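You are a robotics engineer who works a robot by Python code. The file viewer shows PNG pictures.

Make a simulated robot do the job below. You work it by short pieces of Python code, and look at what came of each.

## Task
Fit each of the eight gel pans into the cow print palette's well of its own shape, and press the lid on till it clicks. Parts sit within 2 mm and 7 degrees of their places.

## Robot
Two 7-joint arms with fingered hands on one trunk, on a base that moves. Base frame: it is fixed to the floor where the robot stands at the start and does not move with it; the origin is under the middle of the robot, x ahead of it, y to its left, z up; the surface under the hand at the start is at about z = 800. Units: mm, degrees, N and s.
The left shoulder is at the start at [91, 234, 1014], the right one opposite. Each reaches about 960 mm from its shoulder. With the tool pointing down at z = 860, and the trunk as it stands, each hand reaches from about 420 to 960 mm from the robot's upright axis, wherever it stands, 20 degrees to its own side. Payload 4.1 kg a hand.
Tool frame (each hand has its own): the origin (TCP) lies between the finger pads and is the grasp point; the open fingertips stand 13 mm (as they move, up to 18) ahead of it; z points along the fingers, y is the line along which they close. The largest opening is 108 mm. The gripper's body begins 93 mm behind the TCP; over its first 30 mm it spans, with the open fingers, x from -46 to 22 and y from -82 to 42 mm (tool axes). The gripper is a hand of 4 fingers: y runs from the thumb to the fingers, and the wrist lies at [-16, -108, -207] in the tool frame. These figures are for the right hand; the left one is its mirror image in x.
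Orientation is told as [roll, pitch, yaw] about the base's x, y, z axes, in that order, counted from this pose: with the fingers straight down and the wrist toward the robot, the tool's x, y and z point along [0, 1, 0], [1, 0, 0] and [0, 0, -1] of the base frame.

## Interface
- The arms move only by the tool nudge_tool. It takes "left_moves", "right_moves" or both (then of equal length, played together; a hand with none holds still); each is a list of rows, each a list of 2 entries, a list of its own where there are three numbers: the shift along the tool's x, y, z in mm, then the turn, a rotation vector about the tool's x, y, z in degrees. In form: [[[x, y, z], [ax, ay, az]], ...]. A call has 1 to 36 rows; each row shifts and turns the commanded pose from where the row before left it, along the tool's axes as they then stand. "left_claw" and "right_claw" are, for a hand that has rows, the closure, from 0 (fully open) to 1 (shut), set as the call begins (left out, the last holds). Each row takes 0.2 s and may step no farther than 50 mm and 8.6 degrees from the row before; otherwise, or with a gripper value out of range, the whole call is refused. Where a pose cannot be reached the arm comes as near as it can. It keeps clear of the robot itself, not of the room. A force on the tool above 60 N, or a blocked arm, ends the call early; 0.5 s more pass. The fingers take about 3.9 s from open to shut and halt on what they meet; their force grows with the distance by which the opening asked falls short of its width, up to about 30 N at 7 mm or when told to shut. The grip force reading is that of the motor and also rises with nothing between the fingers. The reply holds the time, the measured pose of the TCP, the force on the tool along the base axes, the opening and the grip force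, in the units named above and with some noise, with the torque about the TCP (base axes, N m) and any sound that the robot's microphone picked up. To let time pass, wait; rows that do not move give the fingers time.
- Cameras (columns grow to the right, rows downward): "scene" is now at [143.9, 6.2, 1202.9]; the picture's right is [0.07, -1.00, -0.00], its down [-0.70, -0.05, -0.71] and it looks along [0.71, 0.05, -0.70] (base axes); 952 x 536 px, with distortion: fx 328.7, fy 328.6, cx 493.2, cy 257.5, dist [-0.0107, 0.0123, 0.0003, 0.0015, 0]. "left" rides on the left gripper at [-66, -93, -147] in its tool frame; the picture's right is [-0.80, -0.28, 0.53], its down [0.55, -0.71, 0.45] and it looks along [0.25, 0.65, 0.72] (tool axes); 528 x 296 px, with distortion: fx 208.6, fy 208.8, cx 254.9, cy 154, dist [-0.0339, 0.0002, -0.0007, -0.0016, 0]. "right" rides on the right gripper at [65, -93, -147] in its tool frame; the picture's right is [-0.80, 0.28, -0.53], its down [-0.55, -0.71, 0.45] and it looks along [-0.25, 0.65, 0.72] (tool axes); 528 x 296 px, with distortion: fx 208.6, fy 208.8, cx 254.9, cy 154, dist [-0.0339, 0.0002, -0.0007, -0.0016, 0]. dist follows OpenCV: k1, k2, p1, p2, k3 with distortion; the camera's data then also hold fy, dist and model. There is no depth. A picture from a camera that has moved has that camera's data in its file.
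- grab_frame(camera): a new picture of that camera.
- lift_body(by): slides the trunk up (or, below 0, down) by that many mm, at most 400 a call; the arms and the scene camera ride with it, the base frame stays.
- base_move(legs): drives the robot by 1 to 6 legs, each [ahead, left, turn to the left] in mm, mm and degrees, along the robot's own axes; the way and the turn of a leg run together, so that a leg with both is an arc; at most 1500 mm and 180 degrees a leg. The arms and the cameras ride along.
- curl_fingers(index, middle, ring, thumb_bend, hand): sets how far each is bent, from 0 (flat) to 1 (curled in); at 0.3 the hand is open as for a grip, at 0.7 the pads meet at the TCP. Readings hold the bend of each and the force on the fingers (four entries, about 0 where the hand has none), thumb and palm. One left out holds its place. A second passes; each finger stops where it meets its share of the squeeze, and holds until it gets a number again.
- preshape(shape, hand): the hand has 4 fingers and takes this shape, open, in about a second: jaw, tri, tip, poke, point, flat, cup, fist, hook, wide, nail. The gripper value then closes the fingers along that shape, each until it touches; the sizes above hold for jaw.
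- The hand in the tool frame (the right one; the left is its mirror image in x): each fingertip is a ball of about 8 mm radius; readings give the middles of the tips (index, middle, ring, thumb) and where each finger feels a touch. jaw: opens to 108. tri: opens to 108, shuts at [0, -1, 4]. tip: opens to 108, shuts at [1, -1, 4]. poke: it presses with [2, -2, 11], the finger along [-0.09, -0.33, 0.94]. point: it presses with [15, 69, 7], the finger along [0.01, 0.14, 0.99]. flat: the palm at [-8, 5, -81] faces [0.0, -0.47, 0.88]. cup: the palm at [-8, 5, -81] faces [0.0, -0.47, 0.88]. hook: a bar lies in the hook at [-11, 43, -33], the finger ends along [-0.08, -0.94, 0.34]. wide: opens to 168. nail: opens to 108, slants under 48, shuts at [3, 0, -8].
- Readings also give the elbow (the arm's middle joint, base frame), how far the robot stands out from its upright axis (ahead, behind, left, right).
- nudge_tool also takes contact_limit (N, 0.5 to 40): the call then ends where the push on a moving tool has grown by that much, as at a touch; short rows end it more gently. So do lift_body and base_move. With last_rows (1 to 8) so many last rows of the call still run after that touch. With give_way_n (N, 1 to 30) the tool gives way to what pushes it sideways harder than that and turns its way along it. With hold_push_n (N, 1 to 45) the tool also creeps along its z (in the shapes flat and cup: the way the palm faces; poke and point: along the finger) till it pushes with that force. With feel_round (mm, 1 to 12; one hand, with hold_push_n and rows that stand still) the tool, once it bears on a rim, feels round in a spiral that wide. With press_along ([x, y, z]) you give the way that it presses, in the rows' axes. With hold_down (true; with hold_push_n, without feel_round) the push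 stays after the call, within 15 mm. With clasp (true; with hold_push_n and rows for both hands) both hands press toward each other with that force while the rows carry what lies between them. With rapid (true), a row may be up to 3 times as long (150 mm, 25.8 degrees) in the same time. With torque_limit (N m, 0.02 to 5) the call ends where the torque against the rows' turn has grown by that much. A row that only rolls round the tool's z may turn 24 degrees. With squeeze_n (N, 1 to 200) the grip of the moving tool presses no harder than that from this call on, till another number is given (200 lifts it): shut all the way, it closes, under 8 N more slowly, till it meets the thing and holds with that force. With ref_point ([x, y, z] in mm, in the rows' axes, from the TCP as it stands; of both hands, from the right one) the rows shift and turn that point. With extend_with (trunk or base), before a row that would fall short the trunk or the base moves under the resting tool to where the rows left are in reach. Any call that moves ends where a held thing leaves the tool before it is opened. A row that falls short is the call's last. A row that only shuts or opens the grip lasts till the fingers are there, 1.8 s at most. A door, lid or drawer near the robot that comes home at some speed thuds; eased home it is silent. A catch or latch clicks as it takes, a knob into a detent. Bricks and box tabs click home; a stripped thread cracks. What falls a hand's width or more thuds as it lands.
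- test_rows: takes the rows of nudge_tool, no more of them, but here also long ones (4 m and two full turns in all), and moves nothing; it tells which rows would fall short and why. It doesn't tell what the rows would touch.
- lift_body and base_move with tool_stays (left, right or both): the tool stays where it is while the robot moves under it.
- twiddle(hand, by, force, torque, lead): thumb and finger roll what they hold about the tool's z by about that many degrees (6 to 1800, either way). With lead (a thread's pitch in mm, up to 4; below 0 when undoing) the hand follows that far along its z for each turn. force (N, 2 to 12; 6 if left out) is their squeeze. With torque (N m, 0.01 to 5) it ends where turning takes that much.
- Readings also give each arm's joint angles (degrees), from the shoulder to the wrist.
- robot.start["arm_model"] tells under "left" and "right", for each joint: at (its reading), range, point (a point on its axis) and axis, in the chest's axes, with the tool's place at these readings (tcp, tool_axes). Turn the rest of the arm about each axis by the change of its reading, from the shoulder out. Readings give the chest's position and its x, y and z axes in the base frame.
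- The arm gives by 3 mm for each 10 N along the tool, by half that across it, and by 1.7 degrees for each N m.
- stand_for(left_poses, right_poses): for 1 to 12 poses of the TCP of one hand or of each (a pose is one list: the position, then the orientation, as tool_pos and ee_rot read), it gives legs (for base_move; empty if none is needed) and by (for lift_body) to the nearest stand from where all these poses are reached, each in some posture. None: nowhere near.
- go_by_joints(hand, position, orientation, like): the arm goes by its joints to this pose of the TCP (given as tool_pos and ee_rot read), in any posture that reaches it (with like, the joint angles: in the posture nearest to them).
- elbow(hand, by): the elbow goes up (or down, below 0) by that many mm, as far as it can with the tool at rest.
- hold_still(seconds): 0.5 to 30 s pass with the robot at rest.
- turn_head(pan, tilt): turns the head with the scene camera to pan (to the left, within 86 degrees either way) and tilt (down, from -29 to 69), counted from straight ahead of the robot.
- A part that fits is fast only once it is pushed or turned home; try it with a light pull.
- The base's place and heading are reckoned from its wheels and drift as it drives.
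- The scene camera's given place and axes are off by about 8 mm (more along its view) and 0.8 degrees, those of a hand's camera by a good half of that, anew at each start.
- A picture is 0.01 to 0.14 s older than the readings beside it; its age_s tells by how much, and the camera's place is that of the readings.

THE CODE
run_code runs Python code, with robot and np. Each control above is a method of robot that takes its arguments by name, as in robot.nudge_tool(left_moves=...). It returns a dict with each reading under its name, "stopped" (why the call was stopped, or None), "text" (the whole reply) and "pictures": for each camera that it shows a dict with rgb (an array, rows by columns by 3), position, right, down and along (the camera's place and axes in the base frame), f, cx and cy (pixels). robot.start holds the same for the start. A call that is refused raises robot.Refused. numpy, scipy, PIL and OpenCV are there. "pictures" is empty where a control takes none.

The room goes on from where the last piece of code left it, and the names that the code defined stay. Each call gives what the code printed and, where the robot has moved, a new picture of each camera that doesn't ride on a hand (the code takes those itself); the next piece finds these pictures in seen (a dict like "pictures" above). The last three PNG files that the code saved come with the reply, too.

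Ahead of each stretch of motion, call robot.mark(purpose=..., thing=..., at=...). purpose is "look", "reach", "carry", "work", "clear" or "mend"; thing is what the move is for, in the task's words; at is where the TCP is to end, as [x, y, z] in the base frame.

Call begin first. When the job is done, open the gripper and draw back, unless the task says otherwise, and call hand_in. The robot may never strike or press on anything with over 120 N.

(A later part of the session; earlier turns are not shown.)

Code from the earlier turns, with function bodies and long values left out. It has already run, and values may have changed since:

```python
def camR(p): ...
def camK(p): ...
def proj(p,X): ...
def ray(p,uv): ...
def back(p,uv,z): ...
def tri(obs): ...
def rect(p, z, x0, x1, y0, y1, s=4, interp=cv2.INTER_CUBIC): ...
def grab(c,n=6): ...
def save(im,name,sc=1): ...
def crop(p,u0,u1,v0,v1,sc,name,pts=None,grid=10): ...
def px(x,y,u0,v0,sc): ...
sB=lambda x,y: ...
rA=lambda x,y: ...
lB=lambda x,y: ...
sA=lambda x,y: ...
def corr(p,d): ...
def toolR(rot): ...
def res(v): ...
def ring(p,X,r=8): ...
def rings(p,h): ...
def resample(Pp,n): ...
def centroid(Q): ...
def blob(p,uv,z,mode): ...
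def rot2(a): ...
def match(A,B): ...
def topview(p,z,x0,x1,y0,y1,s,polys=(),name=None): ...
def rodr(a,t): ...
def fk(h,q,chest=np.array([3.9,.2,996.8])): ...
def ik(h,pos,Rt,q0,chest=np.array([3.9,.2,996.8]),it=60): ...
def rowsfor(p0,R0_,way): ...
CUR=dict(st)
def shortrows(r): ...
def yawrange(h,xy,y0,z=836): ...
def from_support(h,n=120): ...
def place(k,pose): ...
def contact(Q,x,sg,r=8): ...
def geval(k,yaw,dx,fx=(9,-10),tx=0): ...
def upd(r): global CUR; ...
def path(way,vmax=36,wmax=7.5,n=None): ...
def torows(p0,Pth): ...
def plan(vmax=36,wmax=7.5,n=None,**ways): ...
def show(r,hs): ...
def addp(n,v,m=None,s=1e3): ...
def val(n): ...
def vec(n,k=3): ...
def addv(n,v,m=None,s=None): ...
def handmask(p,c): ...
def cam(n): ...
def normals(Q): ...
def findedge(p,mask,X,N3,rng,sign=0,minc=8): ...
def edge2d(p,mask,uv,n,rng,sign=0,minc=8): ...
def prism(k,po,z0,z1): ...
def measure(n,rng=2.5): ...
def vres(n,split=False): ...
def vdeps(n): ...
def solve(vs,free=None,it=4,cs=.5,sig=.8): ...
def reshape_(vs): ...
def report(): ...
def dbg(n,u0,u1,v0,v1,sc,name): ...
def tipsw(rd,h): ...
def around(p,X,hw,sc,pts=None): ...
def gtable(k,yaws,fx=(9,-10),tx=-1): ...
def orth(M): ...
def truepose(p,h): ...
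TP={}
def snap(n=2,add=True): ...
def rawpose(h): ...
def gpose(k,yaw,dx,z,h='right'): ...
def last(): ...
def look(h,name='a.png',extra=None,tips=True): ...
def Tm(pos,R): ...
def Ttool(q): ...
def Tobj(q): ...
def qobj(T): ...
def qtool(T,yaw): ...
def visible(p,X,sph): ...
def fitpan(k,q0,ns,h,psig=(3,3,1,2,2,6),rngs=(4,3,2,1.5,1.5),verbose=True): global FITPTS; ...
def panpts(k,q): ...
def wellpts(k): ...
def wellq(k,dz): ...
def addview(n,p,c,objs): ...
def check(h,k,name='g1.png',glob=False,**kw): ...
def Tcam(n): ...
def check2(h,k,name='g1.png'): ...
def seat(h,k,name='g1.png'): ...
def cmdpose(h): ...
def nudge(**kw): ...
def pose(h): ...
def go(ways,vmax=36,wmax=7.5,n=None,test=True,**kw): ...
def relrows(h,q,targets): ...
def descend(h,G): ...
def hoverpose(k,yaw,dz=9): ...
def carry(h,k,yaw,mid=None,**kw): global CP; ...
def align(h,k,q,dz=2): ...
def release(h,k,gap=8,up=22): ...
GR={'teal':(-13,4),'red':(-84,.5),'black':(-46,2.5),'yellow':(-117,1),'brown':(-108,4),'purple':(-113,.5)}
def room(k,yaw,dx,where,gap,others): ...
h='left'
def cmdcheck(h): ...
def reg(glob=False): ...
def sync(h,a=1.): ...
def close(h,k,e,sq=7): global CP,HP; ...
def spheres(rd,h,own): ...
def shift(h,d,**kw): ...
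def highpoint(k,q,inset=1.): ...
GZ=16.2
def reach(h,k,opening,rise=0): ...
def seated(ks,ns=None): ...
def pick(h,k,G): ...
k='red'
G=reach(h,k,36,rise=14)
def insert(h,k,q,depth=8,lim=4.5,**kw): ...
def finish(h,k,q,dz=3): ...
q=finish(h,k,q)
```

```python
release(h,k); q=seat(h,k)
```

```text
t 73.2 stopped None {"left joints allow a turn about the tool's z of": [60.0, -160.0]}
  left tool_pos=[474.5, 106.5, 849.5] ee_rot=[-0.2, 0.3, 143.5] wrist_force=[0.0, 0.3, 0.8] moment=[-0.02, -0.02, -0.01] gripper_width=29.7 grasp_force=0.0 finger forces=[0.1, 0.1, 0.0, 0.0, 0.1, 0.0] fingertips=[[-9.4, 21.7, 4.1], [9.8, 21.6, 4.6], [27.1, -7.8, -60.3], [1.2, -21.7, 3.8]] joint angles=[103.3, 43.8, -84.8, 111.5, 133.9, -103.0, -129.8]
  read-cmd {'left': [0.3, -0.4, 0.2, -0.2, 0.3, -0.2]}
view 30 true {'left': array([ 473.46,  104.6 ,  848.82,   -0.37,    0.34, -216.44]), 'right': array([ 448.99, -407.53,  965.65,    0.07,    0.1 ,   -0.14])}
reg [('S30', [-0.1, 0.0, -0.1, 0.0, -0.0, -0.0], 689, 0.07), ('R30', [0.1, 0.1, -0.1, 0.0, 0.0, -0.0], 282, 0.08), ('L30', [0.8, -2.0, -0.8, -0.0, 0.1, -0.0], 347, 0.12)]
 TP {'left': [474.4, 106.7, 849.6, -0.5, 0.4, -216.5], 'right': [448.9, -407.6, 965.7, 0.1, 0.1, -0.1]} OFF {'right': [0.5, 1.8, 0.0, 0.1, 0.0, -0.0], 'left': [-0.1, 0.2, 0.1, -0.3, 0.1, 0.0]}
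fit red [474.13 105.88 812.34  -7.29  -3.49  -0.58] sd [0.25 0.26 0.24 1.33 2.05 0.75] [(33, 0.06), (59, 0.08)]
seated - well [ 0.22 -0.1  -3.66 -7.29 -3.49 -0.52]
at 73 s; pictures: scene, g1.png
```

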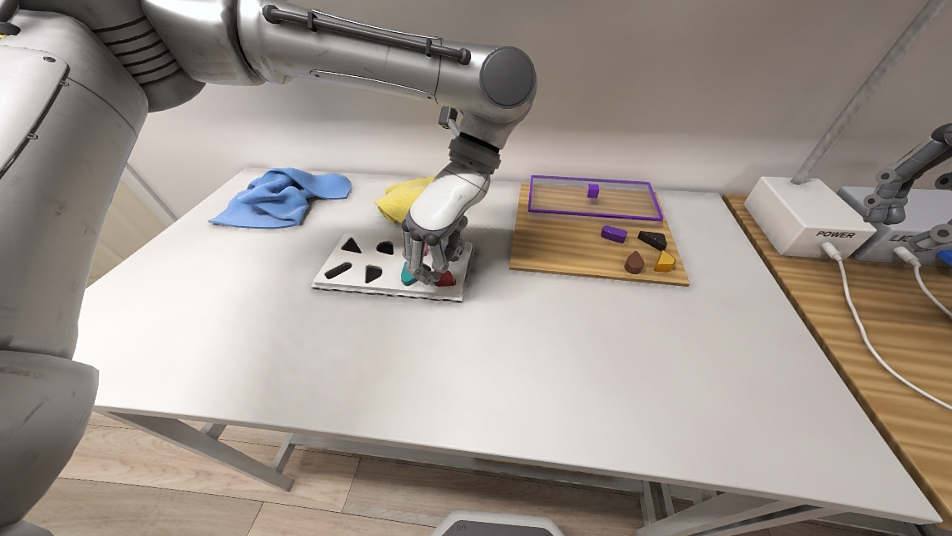

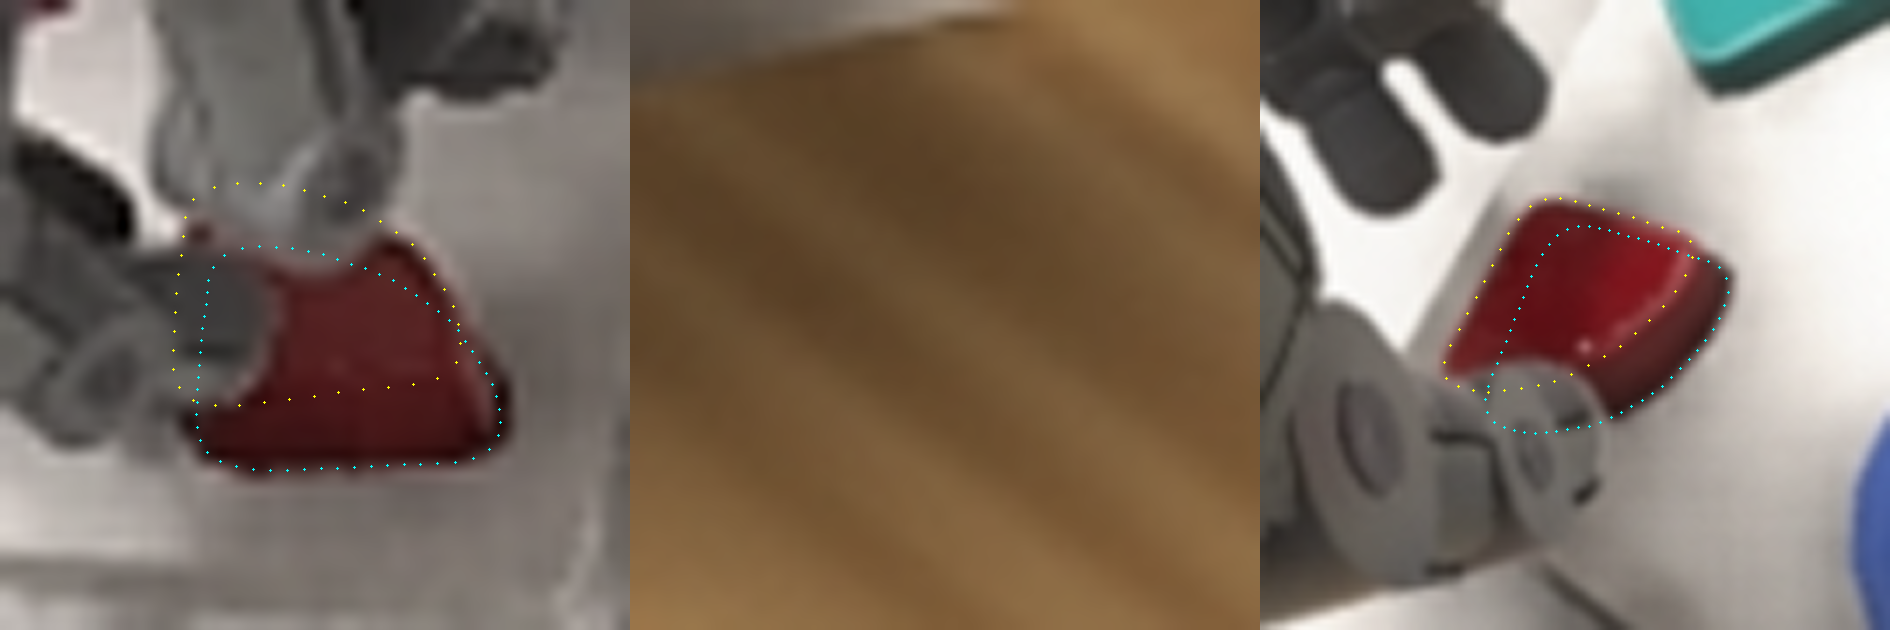

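```python
def pressdown(h,k,q,fi,inset=1.,purpose='work'):
    X,up=highpoint(k,q,inset); sync(h); c=pose(h); R=toolR(c[3:]); tip=R@np.array(CUR[h+'_fingertips'][fi])
    A=c.copy(); A[:3]=X+[0,0,8+3.5]-tip; print(X,A)
    robot.mark(purpose=purpose,thing=k+' gel pan',at=[A[0],A[1],836])
    nudge(**plan(vmax=10,**{h:[A]}))
    d=list(map(float,R.T@np.r_[up*.1,-1.8]))
    nudge(**{h+'_moves':[[d,[0,0,0]]]*9},contact_limit=6)
    return seat(h,k)
q=pressdown(h,k,q,3,2)
```

```text
[477.54406061  98.11722407 829.68685136] [ 460.74036609  111.91431283  844.93467639   -0.24892661    0.15139653 -216.26826781]
t 74.3 stopped None {"left joints allow a turn about the tool's z of": [60.0, -140.0]}
  left tool_pos=[460.6, 112.1, 844.4] ee_rot=[-0.2, 0.3, 143.5] wrist_force=[-0.2, -0.4, -0.8] moment=[-0.06, 0.02, -0.03] gripper_width=29.7 grasp_force=0.0 finger forces=[0.0, 0.0, 0.0, 0.1, 0.1, 0.1] fingertips=[[-9.4, 21.7, 4.1], [9.8, 21.6, 4.6], [27.1, -7.8, -60.3], [1.2, -21.7, 3.8]] joint angles=[102.9, 44.9, -84.7, 114.5, 134.0, -101.6, -128.3]
  read-cmd {'left': [-0.2, 0.3, -0.5, -0.2, 0.3, -0.2]}
t 76.7 stopped stopped in row 9 (left hand): the force on the tool changed by as much as was asked; the commanded pose now lies on the row's line, as far along as the tool got {'left_touch': [None, None, None, [1.3, -21.9, 10.5]], "left joints allow a turn about the tool's z of": [60.0, -140.0], 'stopped in row 9 (left hand)': "the force on the tool changed by as much as was asked; the commanded pose now lies on the row's line, as far along as the tool got"}
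  left tool_pos=[461.9, 110.1, 833.6] ee_rot=[-0.3, 0.4, 143.5] wrist_force=[0.5, 0.4, 2.1] moment=[-0.01, -0.06, 0.01] gripper_width=28.3 grasp_force=0.0 finger forces=[0.1, 0.0, 0.0, 0.0, 2.4, 0.0] fingertips=[[-9.4, 21.7, 4.1], [9.8, 21.6, 4.6], [27.1, -7.8, -60.3], [1.2, -21.7, 3.8]] joint angles=[102.4, 44.4, -85.6, 114.7, 132.9, -100.5, -128.4]
  read-cmd {'left': [0.9, -1.1, 0.0, -0.3, 0.4, -0.2]}
view 31 true {'left': array([ 459.27,  109.65,  833.31,   -0.39,    0.34, -216.4 ]), 'right': array([ 448.8 , -407.43,  965.76,    0.07,    0.1 ,   -0.13])}
reg [('S31', [-0.0, 0.1, 0.1, 0.0, -0.0, -0.0], 672, 0.07), ('R31', [0.1, -0.0, 0.2, -0.0, 0.0, -0.0], 282, 0.09), ('L31', [1.0, -1.1, -2.5, -0.1, 0.1, -0.0], 339, 0.15)]
 TP {'left': [461.7, 110.5, 834.8, -0.5, 0.5, -216.4], 'right': [449.0, -407.6, 965.7, 0.0, 0.1, -0.1]} OFF {'right': [0.7, 1.7, -0.1, 0.0, 0.0, -0.0], 'left': [-0.2, 0.4, 1.2, -0.2, 0.1, 0.1]}
fit red [473.74 105.98 809.75  -1.3    0.35   2.43] sd [0.38 0.43 0.44 2.   2.88 0.81] [(16, 0.09), (49, 0.09)]
seated - well [-0.17 -0.   -6.25 -1.3   0.35  2.49]
at 77 s; pictures: scene, g1.png
```

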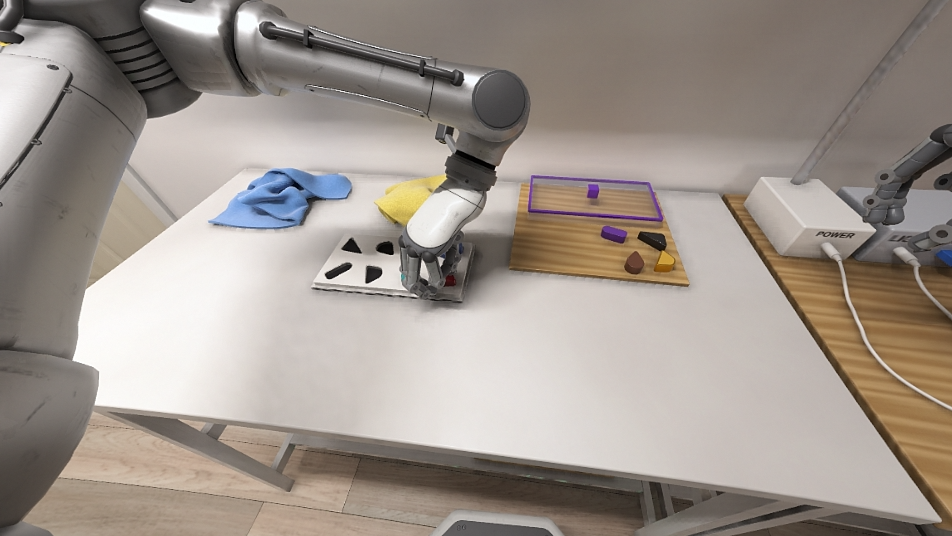

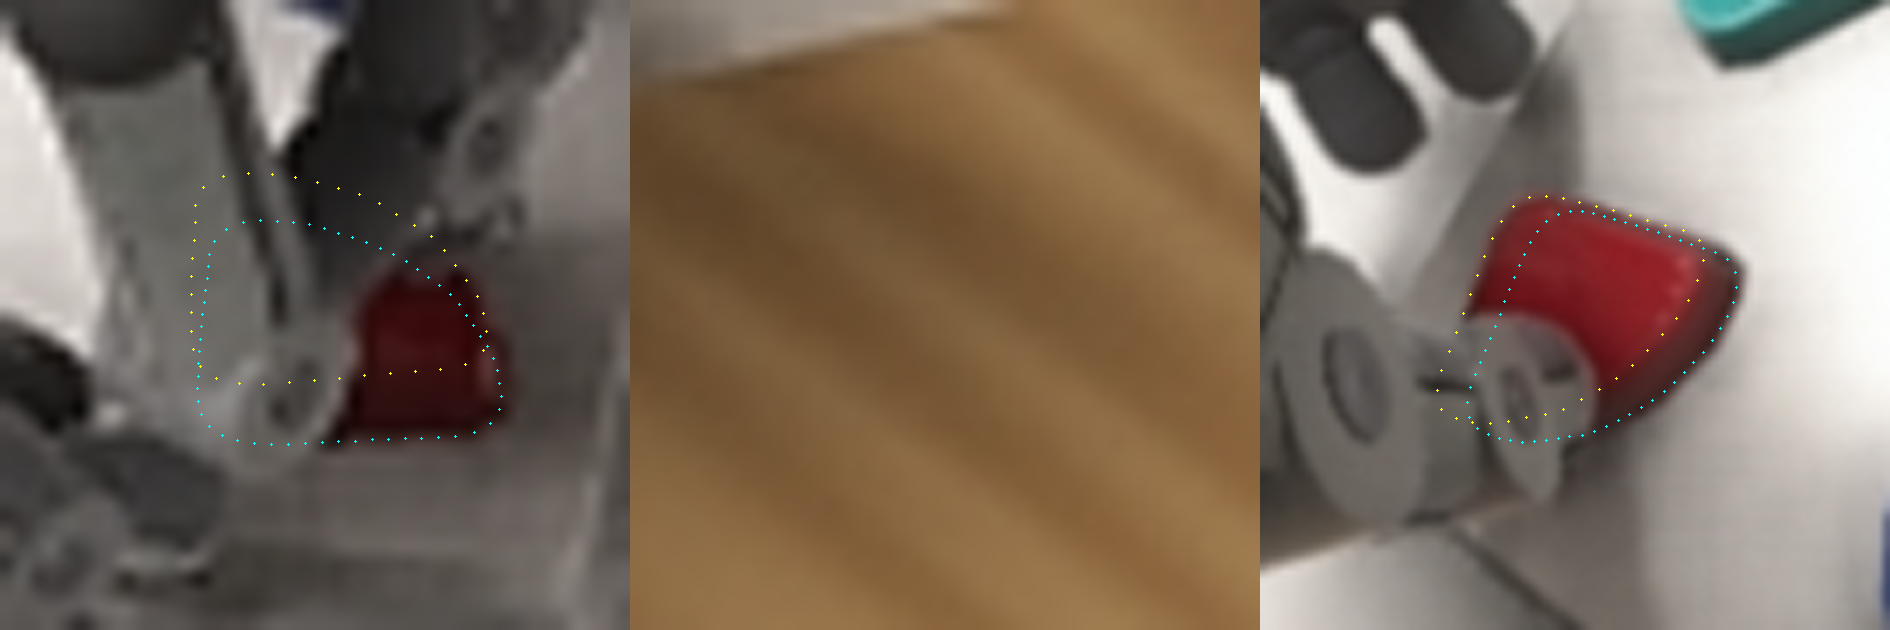

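```python
k='yellow'; G=reach(h,k,35,rise=14); seated(['pink','blue','teal','red'])
q=pick(h,k,G)
```

```text
t 80.4 stopped None {"left joints allow a turn about the tool's z of": [40.0, -40.0]}
  left tool_pos=[529.2, -242.0, 849.2] ee_rot=[-0.3, 0.0, -117.4] wrist_force=[-0.3, -0.1, 0.1] moment=[-0.01, 0.01, -0.02] gripper_width=33.5 grasp_force=0.0 finger forces=[0.0, 0.0, 0.0, 0.0, 0.0, 0.0] fingertips=[[-8.7, 25.2, 4.7], [9.4, 24.3, 3.9], [27.1, -7.8, -60.3], [2.0, -25.7, 2.4]] joint angles=[108.1, 15.6, -84.7, 77.3, 136.0, -53.2, -47.0]
  read-cmd {'left': [1.0, -1.0, -2.9, -0.2, 0.1, -0.3]}
view 32 true {'left': array([ 529.78, -242.64,  849.4 ,   -0.33,    0.07, -117.22]), 'right': array([ 449.15, -407.28,  965.65,    0.05,    0.12,   -0.13])}
reg [('S32', [0.0, 0.1, -0.2, -0.0, 0.0, 0.0], 676, 0.08), ('R32', [-0.1, 0.2, 0.3, -0.0, 0.0, -0.0], 101, 0.14), ('L32', [0.3, 0.1, -0.8, 0.1, 0.0, 0.1], 174, 0.13)]
 TP {'left': [529.5, -242.0, 849.9, -0.3, 0.0, -117.3], 'right': [449.2, -407.4, 965.3, 0.0, 0.1, -0.1]} OFF {'right': [0.6, 1.8, -0.4, 0.0, 0.0, -0.0], 'left': [0.3, -0.0, 0.7, 0.0, 0.0, 0.1]}
seated pink [ 0.15 -0.38 -5.77  1.34 -0.71  0.59] {'S32': 50, 'R32': 0, 'L32': 0}
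seated blue [-0.05  0.17 -6.08 -0.03  0.38 -0.01] {'S32': 56, 'R32': 0, 'L32': 0}
seated teal [-0.02  0.   -6.05 -0.6  -0.03 -0.16] {'S32': 77, 'R32': 0, 'L32': 0}
seated red [ 0.   -0.07 -5.77  0.55  1.56 -0.72] {'S32': 77, 'R32': 0, 'L32': 0}
t 81.6 stopped None {"left joints allow a turn about the tool's z of": [50.0, -40.0]}
  left tool_pos=[524.6, -241.4, 826.4] ee_rot=[-0.2, 0.0, -117.5] wrist_force=[0.5, -0.3, -0.2] moment=[0.01, 0.01, -0.02] gripper_width=33.5 grasp_force=0.0 finger forces=[0.0, 0.0, 0.0, 0.0, 0.0, 0.1] fingertips=[[-8.7, 25.2, 4.7], [9.4, 24.3, 3.9], [27.1, -7.8, -60.3], [2.0, -25.7, 2.4]] joint angles=[107.2, 15.3, -86.9, 78.8, 135.8, -50.4, -47.6]
  read-cmd {'left': [-3.6, -0.7, 0.3, -0.2, 0.0, -0.4]}
view 33 true {'left': array([ 525.26, -240.72,  825.56,   -0.26,    0.09, -117.37]), 'right': array([ 448.99, -407.47,  965.67,    0.06,    0.1 ,   -0.14])}
reg [('S33', [-0.0, 0.0, -0.2, -0.0, 0.0, -0.0], 624, 0.07), ('R33', [-0.0, 0.1, 0.2, -0.0, 0.0, -0.0], 86, 0.1), ('L33', [-0.5, 1.2, -0.9, -0.0, -0.1, 0.1], 144, 0.14)]
 TP {'left': [526.8, -240.1, 826.0, -0.2, 0.1, -117.4], 'right': [449.0, -407.6, 965.5, 0.0, 0.1, -0.2]} OFF {'right': [0.6, 1.8, -0.3, 0.0, 0.0, -0.1], 'left': [2.2, 1.3, -0.4, 0.0, 0.1, 0.1]}
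grasp err [ 1.8  -0.61  0.77  0.17 -0.08  0.38]
t 83.3 stopped None {'left_mean force': [0.01, 0.02, 0.3], 'left_touch': [[-6.0, 11.3, 5.6], [7.7, 12.2, 5.0], None, [1.2, -12.4, 3.4]], 'right_mean force': [0.11, 0.06, -0.33], "left joints allow a turn about the tool's z of": [40.0, -40.0]}
  left tool_pos=[526.3, -241.2, 826.7] ee_rot=[-0.1, 0.1, -117.4] wrist_force=[0.4, -1.1, -0.1] moment=[-0.03, 0.0, 0.0] gripper_width=16.4 grasp_force=7.0 finger forces=[3.2, 4.0, 0.0, 0.0, 6.8, 0.0] fingertips=[[-9.2, 15.7, 5.1], [9.6, 18.1, 5.2], [26.8, -6.0, -66.4], [0.7, -17.9, 2.9]] joint angles=[107.1, 15.1, -86.7, 78.3, 135.7, -50.7, -47.7]
  read-cmd {'left': [-3.4, 0.2, -0.1, -0.1, 0.1, -0.3]}
view 34 true {'left': array([ 526.9 , -242.85,  825.64,   -0.17,    0.16, -117.35]), 'right': array([ 448.9 , -407.43,  965.66,    0.07,    0.1 ,   -0.13])}
reg [('S34', [-0.0, 0.0, -0.1, -0.0, 0.0, 0.0], 588, 0.07), ('R34', [0.2, 0.1, 0.1, -0.0, 0.0, 0.0], 69, 0.08), ('L34', [0.3, 1.3, -1.2, -0.1, -0.0, 0.0], 112, 0.1)]
 TP {'left': [528.1, -241.3, 825.8, -0.1, 0.2, -117.3], 'right': [448.9, -407.8, 965.6, 0.0, 0.1, -0.2]} OFF {'right': [0.6, 1.6, -0.1, 0.0, 0.0, -0.1], 'left': [1.8, -0.1, -0.9, -0.0, 0.1, 0.1]}
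fit yellow [ 531.9  -240.42  809.32   -1.08    0.57  -39.41] sd [0.21 0.21 0.19 0.95 0.83 0.9 ] [(94, 0.14), (43, 0.13), (69, 0.35)]
moved by [ 1.64 -0.22 -1.26 -1.08  0.57  6.65]
at 83 s; pictures: scene, g1.png
```

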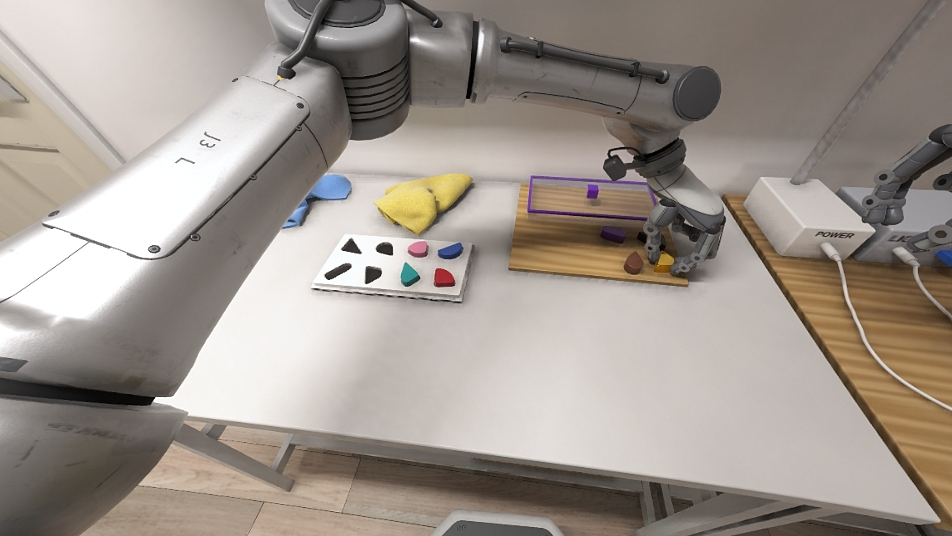

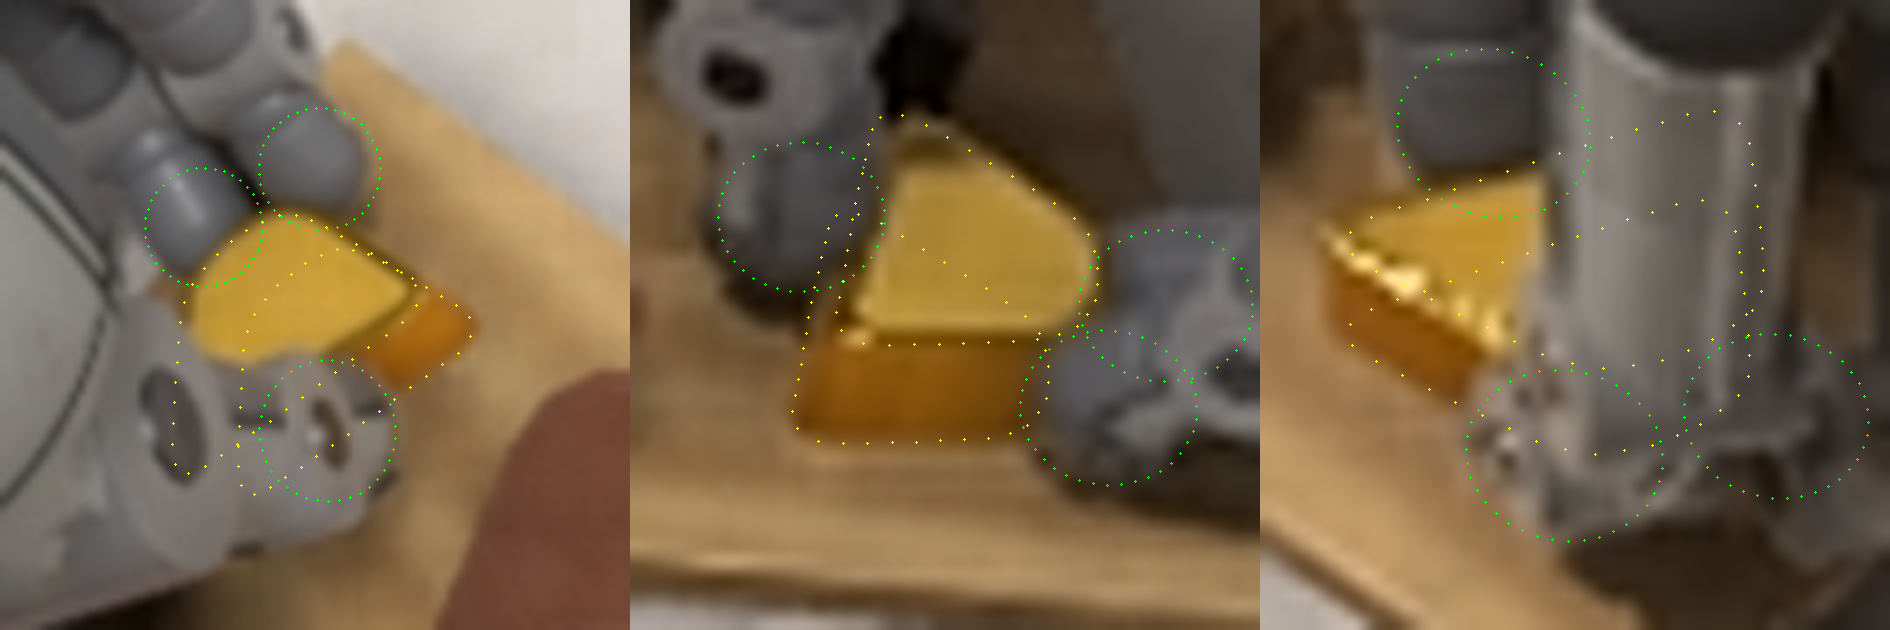

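```python
q=np.array([531.2,-240.3,val('zb')+.2,0,0,-41.5]); HP=np.linalg.inv(Ttool(TP[h]))@Tobj(q)
q=carry(h,k,-75)
```

```text
hover [477.7 218.2 839.8  -0.1   0.2 -75.9]
t 87.4 stopped None {'left_touch': [[-5.5, 12.4, 4.5], [8.3, 11.4, 5.6], None, [0.5, -12.0, 3.1]], "left joints allow a turn about the tool's z of": [190.0, -10.0]}
  left tool_pos=[479.3, 220.4, 840.4] ee_rot=[0.0, 0.3, -75.9] wrist_force=[0.6, -0.4, 0.3] moment=[-0.03, -0.01, 0.02] gripper_width=17.1 grasp_force=6.9 finger forces=[3.0, 4.0, 0.0, 0.0, 6.5, 0.0] fingertips=[[-9.2, 15.7, 5.1], [9.3, 17.2, 4.4], [26.8, -5.0, -71.1], [0.7, -17.9, 2.9]] joint angles=[122.2, 85.3, -122.9, 134.6, 123.7, -30.6, -29.2]
  read-cmd {'left': [2.8, 2.0, 0.5, 0.2, 0.2, 0.0]}
view 35 true {'left': array([479.99, 219.83, 840.41,  -0.05,   0.27, -75.89]), 'right': array([ 449.43, -407.59,  966.65,   -0.  ,    0.03,    0.01])}
reg [('S35', [0.1, 0.1, 0.1, -0.0, 0.0, -0.0], 499, 0.07), ('R35', [-0.1, 0.3, 0.3, -0.1, -0.0, 0.0], 226, 0.08), ('L35', [0.1, -0.8, -0.0, 0.0, 0.0, -0.0], 326, 0.09)]
 TP {'left': [479.6, 219.2, 840.7, -0.1, 0.3, -75.9], 'right': [449.2, -407.7, 966.1, 0.0, 0.1, -0.0]} OFF {'right': [0.6, 1.1, 0.1, 0.0, 0.0, 0.1], 'left': [0.3, -1.2, 0.3, -0.1, -0.0, 0.0]}
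fit yellow [480.51 221.95 824.39   1.86  -0.34  -2.03] sd [0.21 0.2  0.23 1.23 0.91 0.71] [(92, 0.11), (66, 0.16)]
pan - well [ 1.19  0.93  8.55  1.86 -0.34 -2.02]
pred [ 1.92  1.01  9.94  0.06 -0.04 -0.04]
at 87 s; pictures: scene, g1.png
```

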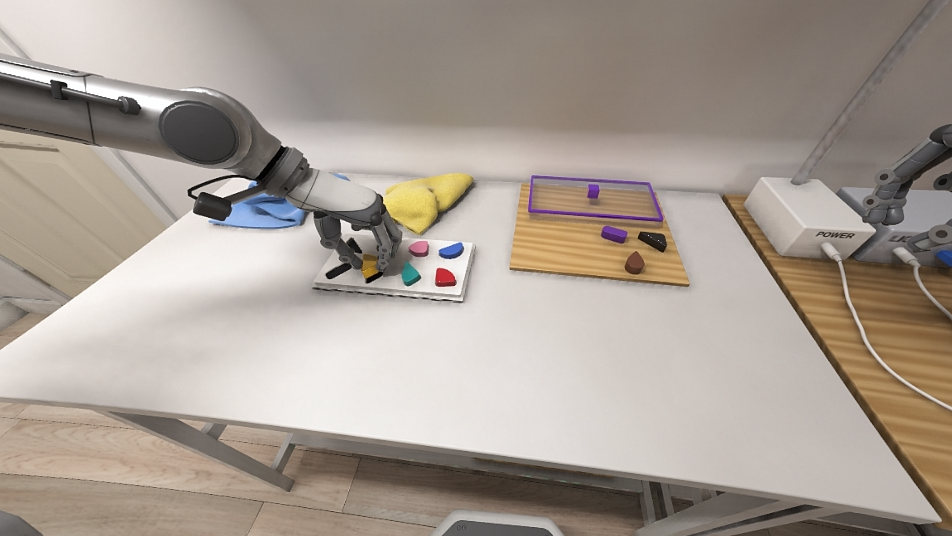

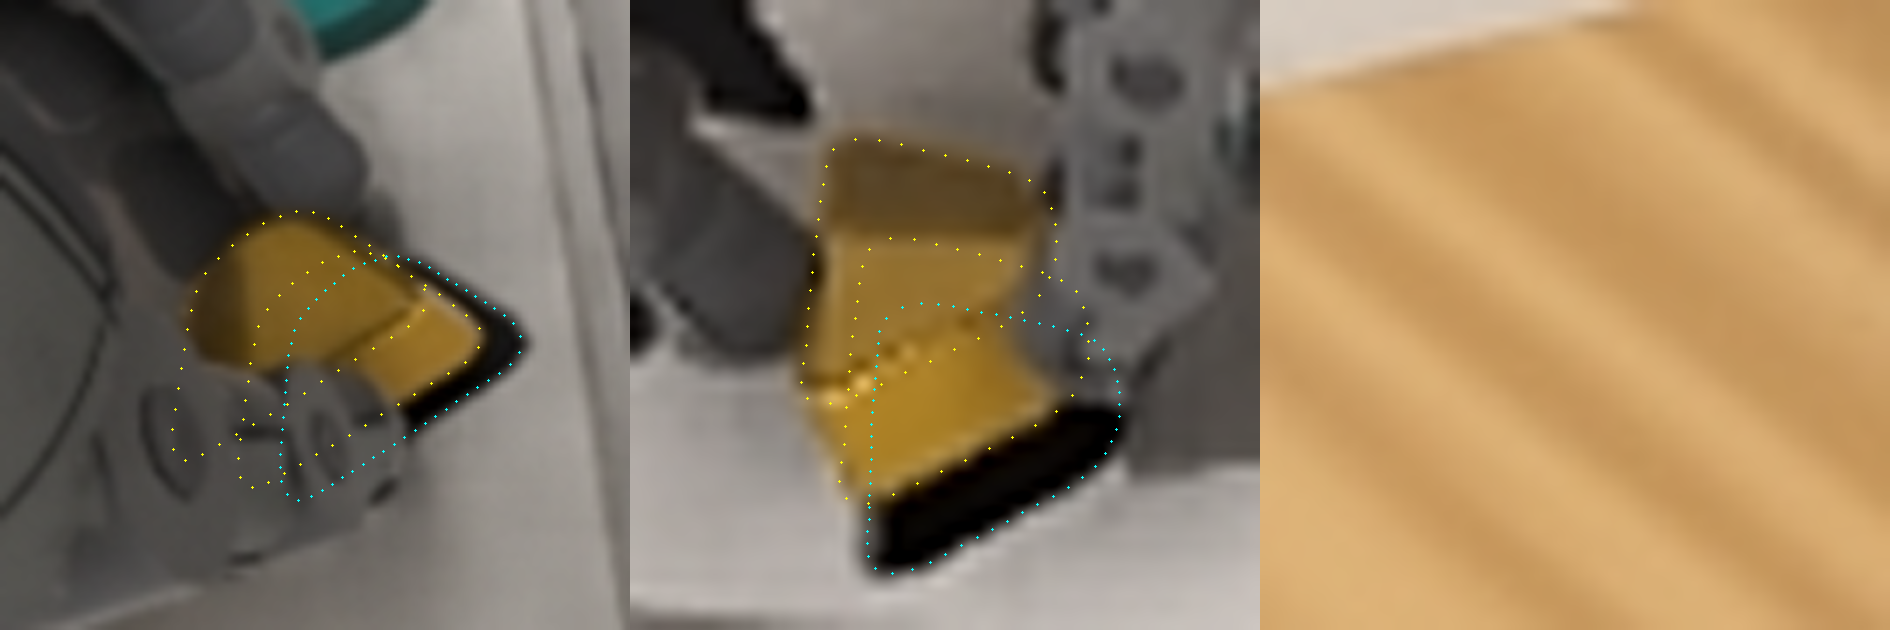

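```python
q=finish(h,k,q)
```

```text
t 88.6 stopped None {'left_touch': [[-5.6, 11.9, 4.1], [8.1, 12.1, 4.1], None, [0.5, -12.9, 2.5]], "left joints allow a turn about the tool's z of": [190.0, -10.0]}
  left tool_pos=[479.1, 218.6, 835.8] ee_rot=[-0.3, -0.4, -74.0] wrist_force=[0.9, -0.3, 0.2] moment=[-0.01, 0.02, 0.0] gripper_width=17.5 grasp_force=6.9 finger forces=[3.0, 4.1, 0.1, 0.1, 6.6, 0.0] fingertips=[[-9.2, 15.7, 5.1], [9.3, 17.2, 4.4], [26.8, -5.0, -71.1], [0.7, -17.9, 2.9]] joint angles=[122.3, 85.4, -124.4, 135.5, 121.4, -28.3, -26.4]
  read-cmd {'left': [0.9, -1.2, 0.9, 0.1, 0.3, -0.1]}
view 36 true {'left': array([478.94, 218.  , 837.41,  -0.3 ,  -0.46, -74.1 ]), 'right': array([ 449.23, -407.71,  966.56,   -0.01,    0.03,    0.01])}
reg [('S36', [0.0, 0.0, -0.1, 0.0, -0.0, -0.0], 500, 0.07), ('R36', [-0.2, 0.2, 0.1, -0.0, -0.1, 0.0], 226, 0.08), ('L36', [0.1, -0.2, 0.6, -0.0, -0.0, 0.0], 329, 0.09)]
 TP {'left': [479.1, 217.5, 837.1, -0.3, -0.5, -74.1], 'right': [448.9, -407.6, 966.2, 0.0, 0.1, -0.0]} OFF {'right': [0.6, 1.3, 0.3, 0.0, -0.0, 0.1], 'left': [0.0, -1.1, 1.3, 0.0, -0.1, -0.1]}
pan - well [ 0.65 -0.9   4.83  1.12 -0.28 -0.21]
t 90.8 stopped stopped in row 8 (left hand): the force on the tool changed by as much as was asked; the commanded pose now lies on the row's line, as far along as the tool got {'left_touch': [[-5.7, 11.3, 3.5], [8.2, 11.1, 4.0], None, [1.0, -11.6, 3.1]], "left joints allow a turn about the tool's z of": [190.0, 0.0], 'stopped in row 8 (left hand)': "the force on the tool changed by as much as was asked; the commanded pose now lies on the row's line, as far along as the tool got"}
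  left tool_pos=[477.7, 219.3, 829.6] ee_rot=[-0.3, -0.5, -73.6] wrist_force=[0.7, 0.9, 1.4] moment=[-0.01, 0.01, -0.02] gripper_width=18.9 grasp_force=7.3 finger forces=[2.8, 4.4, 0.0, 0.1, 7.1, 0.1] fingertips=[[-10.6, 14.4, 4.0], [9.3, 17.1, 3.7], [26.8, -5.0, -71.1], [0.7, -17.9, 2.9]] joint angles=[121.8, 85.3, -125.3, 136.2, 119.3, -27.1, -24.9]
  read-cmd {'left': [0.1, -1.3, 0.0, 0.1, 0.2, 0.1]}
view 37 true {'left': array([477.15, 218.62, 830.04,  -0.35,  -0.33, -73.68]), 'right': array([ 449.2 , -407.54,  966.65,   -0.01,    0.04,   -0.  ])}
reg [('S37', [0.1, 0.1, 0.0, 0.0, -0.0, -0.0], 486, 0.07), ('R37', [-0.3, 0.2, 0.2, -0.1, -0.0, 0.0], 223, 0.07), ('L37', [-0.1, 0.3, 0.2, -0.0, -0.1, -0.1], 327, 0.09)]
 TP {'left': [477.5, 218.8, 829.9, -0.3, -0.4, -73.6], 'right': [448.9, -407.4, 966.1, 0.0, 0.1, -0.0]} OFF {'right': [0.6, 1.3, 0.1, 0.0, 0.0, 0.1], 'left': [-0.2, -0.5, 0.3, -0.0, 0.1, -0.0]}
pan - well [-1.01  0.39 -2.35  1.19 -0.17  0.26]
at 91 s; pictures: scene, g1.png
```

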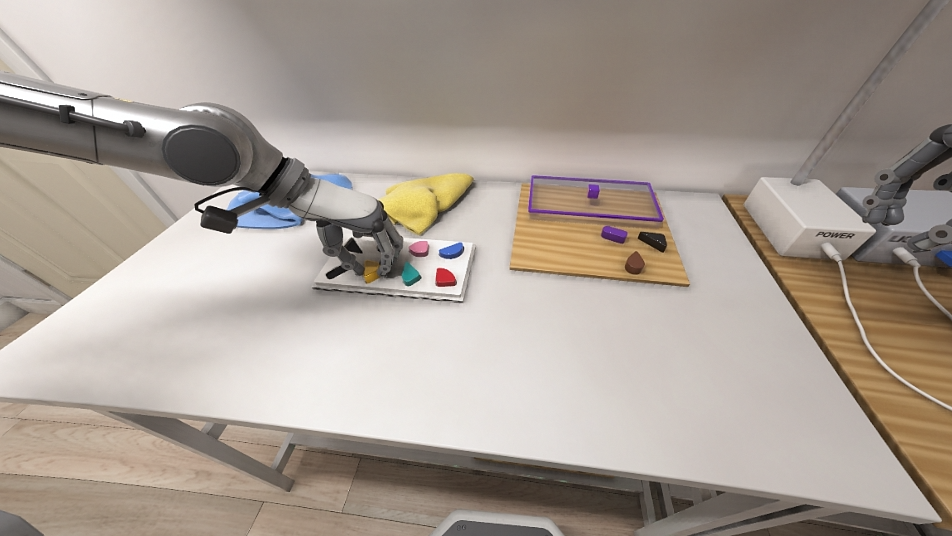

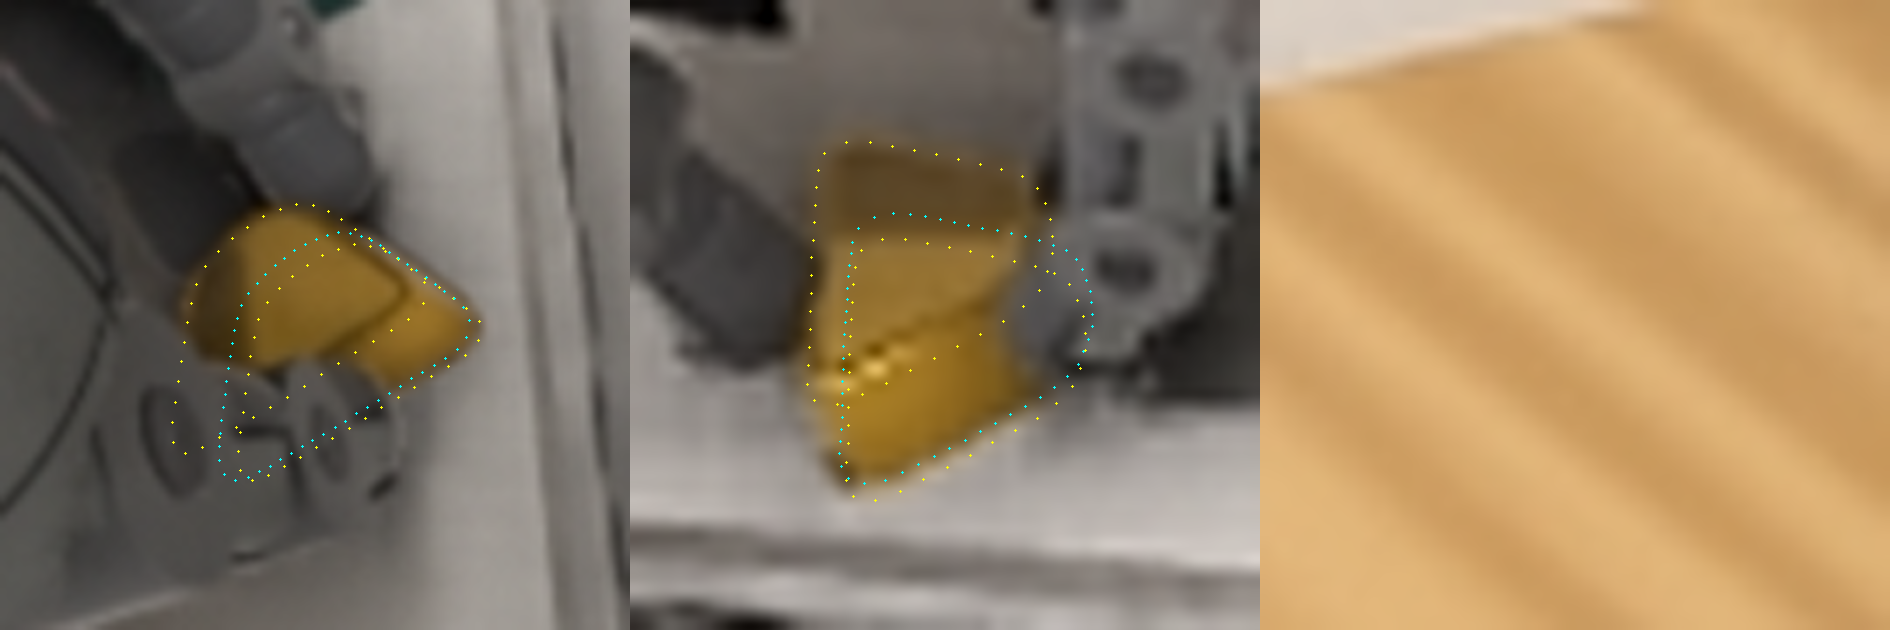

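```python
R=toolR(TP[h][3:]); rw=lambda d:[list(map(float,R.T@np.array(d,float))),[0,0,0]]
nudge(left_moves=[rw([1.7,0,.3]),rw([0,0,-1.2]),rw([0,0,-1.2]),rw([0,0,-1.2]),rw([0,0,-1.2])],contact_limit=4)
q=check2(h,k)
```

```text
t 92.5 stopped stopped in row 5 (left hand): the force on the tool changed by as much as was asked; the commanded pose now lies on the row's line, as far along as the tool got {'left_touch': [[-5.7, 10.8, 4.2], [7.7, 11.6, 4.8], None, [0.9, -11.5, 3.0]], "left joints allow a turn about the tool's z of": [190.0, 0.0], 'stopped in row 5 (left hand)': "the force on the tool changed by as much as was asked; the commanded pose now lies on the row's line, as far along as the tool got"}
  left tool_pos=[479.0, 220.1, 828.6] ee_rot=[-0.3, -0.5, -73.6] wrist_force=[-0.4, 0.7, -1.1] moment=[-0.01, -0.02, 0.0] gripper_width=17.2 grasp_force=6.9 finger forces=[2.8, 4.6, 0.0, 0.1, 6.4, 0.0] fingertips=[[-10.6, 14.4, 4.0], [8.9, 16.7, 4.9], [26.8, -5.0, -71.1], [0.7, -17.9, 2.9]] joint angles=[121.3, 85.3, -125.1, 136.0, 119.2, -27.0, -25.1]
  read-cmd {'left': [-0.3, -0.5, 0.0, 0.1, 0.2, 0.1]}
view 38 true {'left': array([478.33, 220.02, 827.66,  -0.25,  -0.34, -73.65]), 'right': array([ 449.22, -407.71,  966.66,   -0.01,    0.03,    0.  ])}
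reg [('S38', [0.0, 0.1, 0.0, 0.0, -0.0, -0.0], 485, 0.07), ('R38', [-0.2, 0.1, 0.2, -0.1, -0.1, 0.0], 226, 0.08), ('L38', [-0.4, -0.4, 0.2, 0.0, -0.0, -0.0], 330, 0.09)]
 TP {'left': [478.6, 219.5, 828.0, -0.3, -0.4, -73.6], 'right': [449.0, -407.6, 966.1, 0.0, 0.1, -0.0]} OFF {'right': [0.7, 1.3, 0.1, 0.0, 0.0, 0.1], 'left': [-0.4, -0.6, -0.6, 0.0, 0.1, -0.0]}
pan - well [ 0.07  1.04 -4.25  1.2  -0.24  0.24]
at 92 s; pictures: scene, g1.png
```

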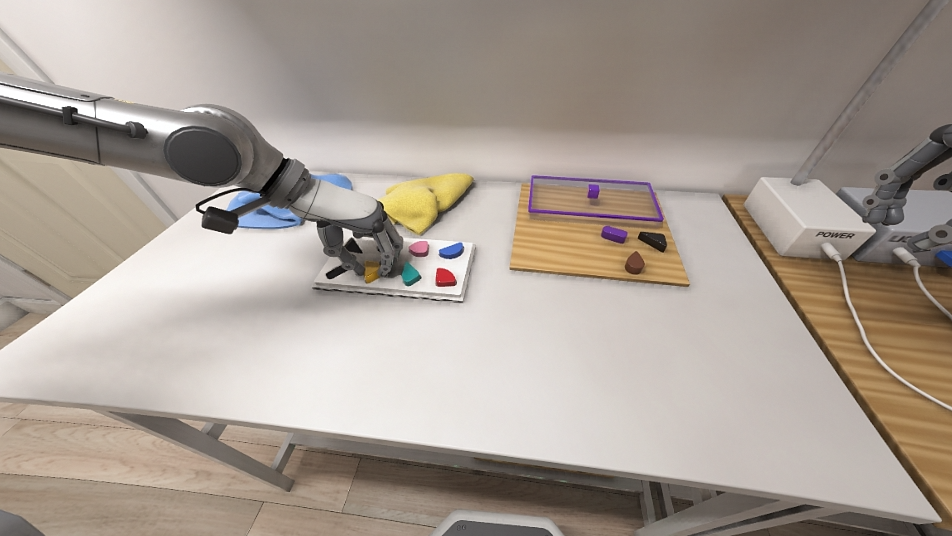

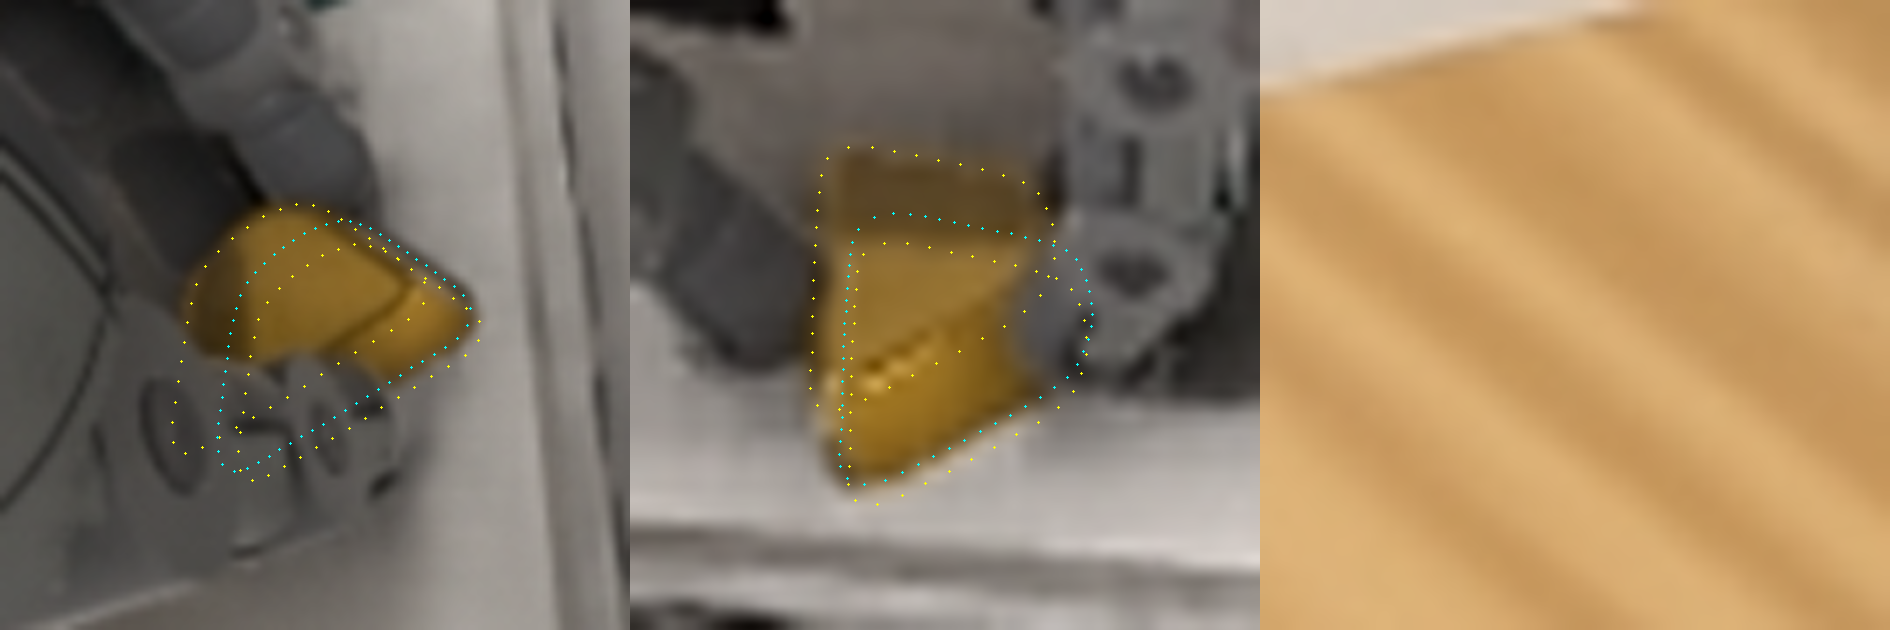

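```python
release(h,k,up=19); q=seat(h,k)
```

```text
t 95.8 stopped None {"left joints allow a turn about the tool's z of": [190.0, -10.0]}
  left tool_pos=[477.3, 218.8, 846.8] ee_rot=[-0.3, -0.5, -73.6] wrist_force=[-1.0, -0.3, -0.3] moment=[0.01, 0.01, 0.02] gripper_width=25.8 grasp_force=0.1 finger forces=[0.0, 0.1, 0.1, 0.1, 0.0, 0.0] fingertips=[[-9.1, 20.7, 3.7], [9.5, 20.8, 4.1], [26.7, -7.8, -59.6], [1.3, -21.9, 4.8]] joint angles=[122.6, 86.3, -122.8, 135.7, 121.4, -29.9, -25.0]
  read-cmd {'left': [-2.0, -1.9, -0.8, 0.1, 0.2, 0.1]}
view 39 true {'left': array([479.12, 218.18, 845.73,  -0.31,  -0.42, -73.59]), 'right': array([ 449.23, -407.62,  966.66,   -0.01,    0.03,    0.  ])}
reg [('S39', [0.0, 0.0, 0.0, 0.0, -0.0, -0.0], 504, 0.07), ('R39', [-0.2, 0.2, 0.2, -0.1, -0.1, 0.0], 226, 0.08), ('L39', [-0.2, -1.0, -0.8, 0.0, -0.0, 0.0], 325, 0.1)]
 TP {'left': [478.7, 217.7, 847.0, -0.3, -0.4, -73.6], 'right': [448.9, -407.5, 966.2, 0.0, 0.1, -0.0]} OFF {'right': [0.6, 1.3, 0.2, 0.0, -0.0, 0.1], 'left': [1.4, -1.1, 0.2, 0.0, 0.1, -0.0]}
fit yellow [479.45 221.29 810.64   0.17   0.42   0.76] sd [0.42 0.38 0.31 1.99 2.43 1.  ] [(67, 0.09), (36, 0.09)]
seated - well [ 0.13  0.27 -5.19  0.17  0.42  0.77]
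at 96 s; pictures: scene, g1.png
```

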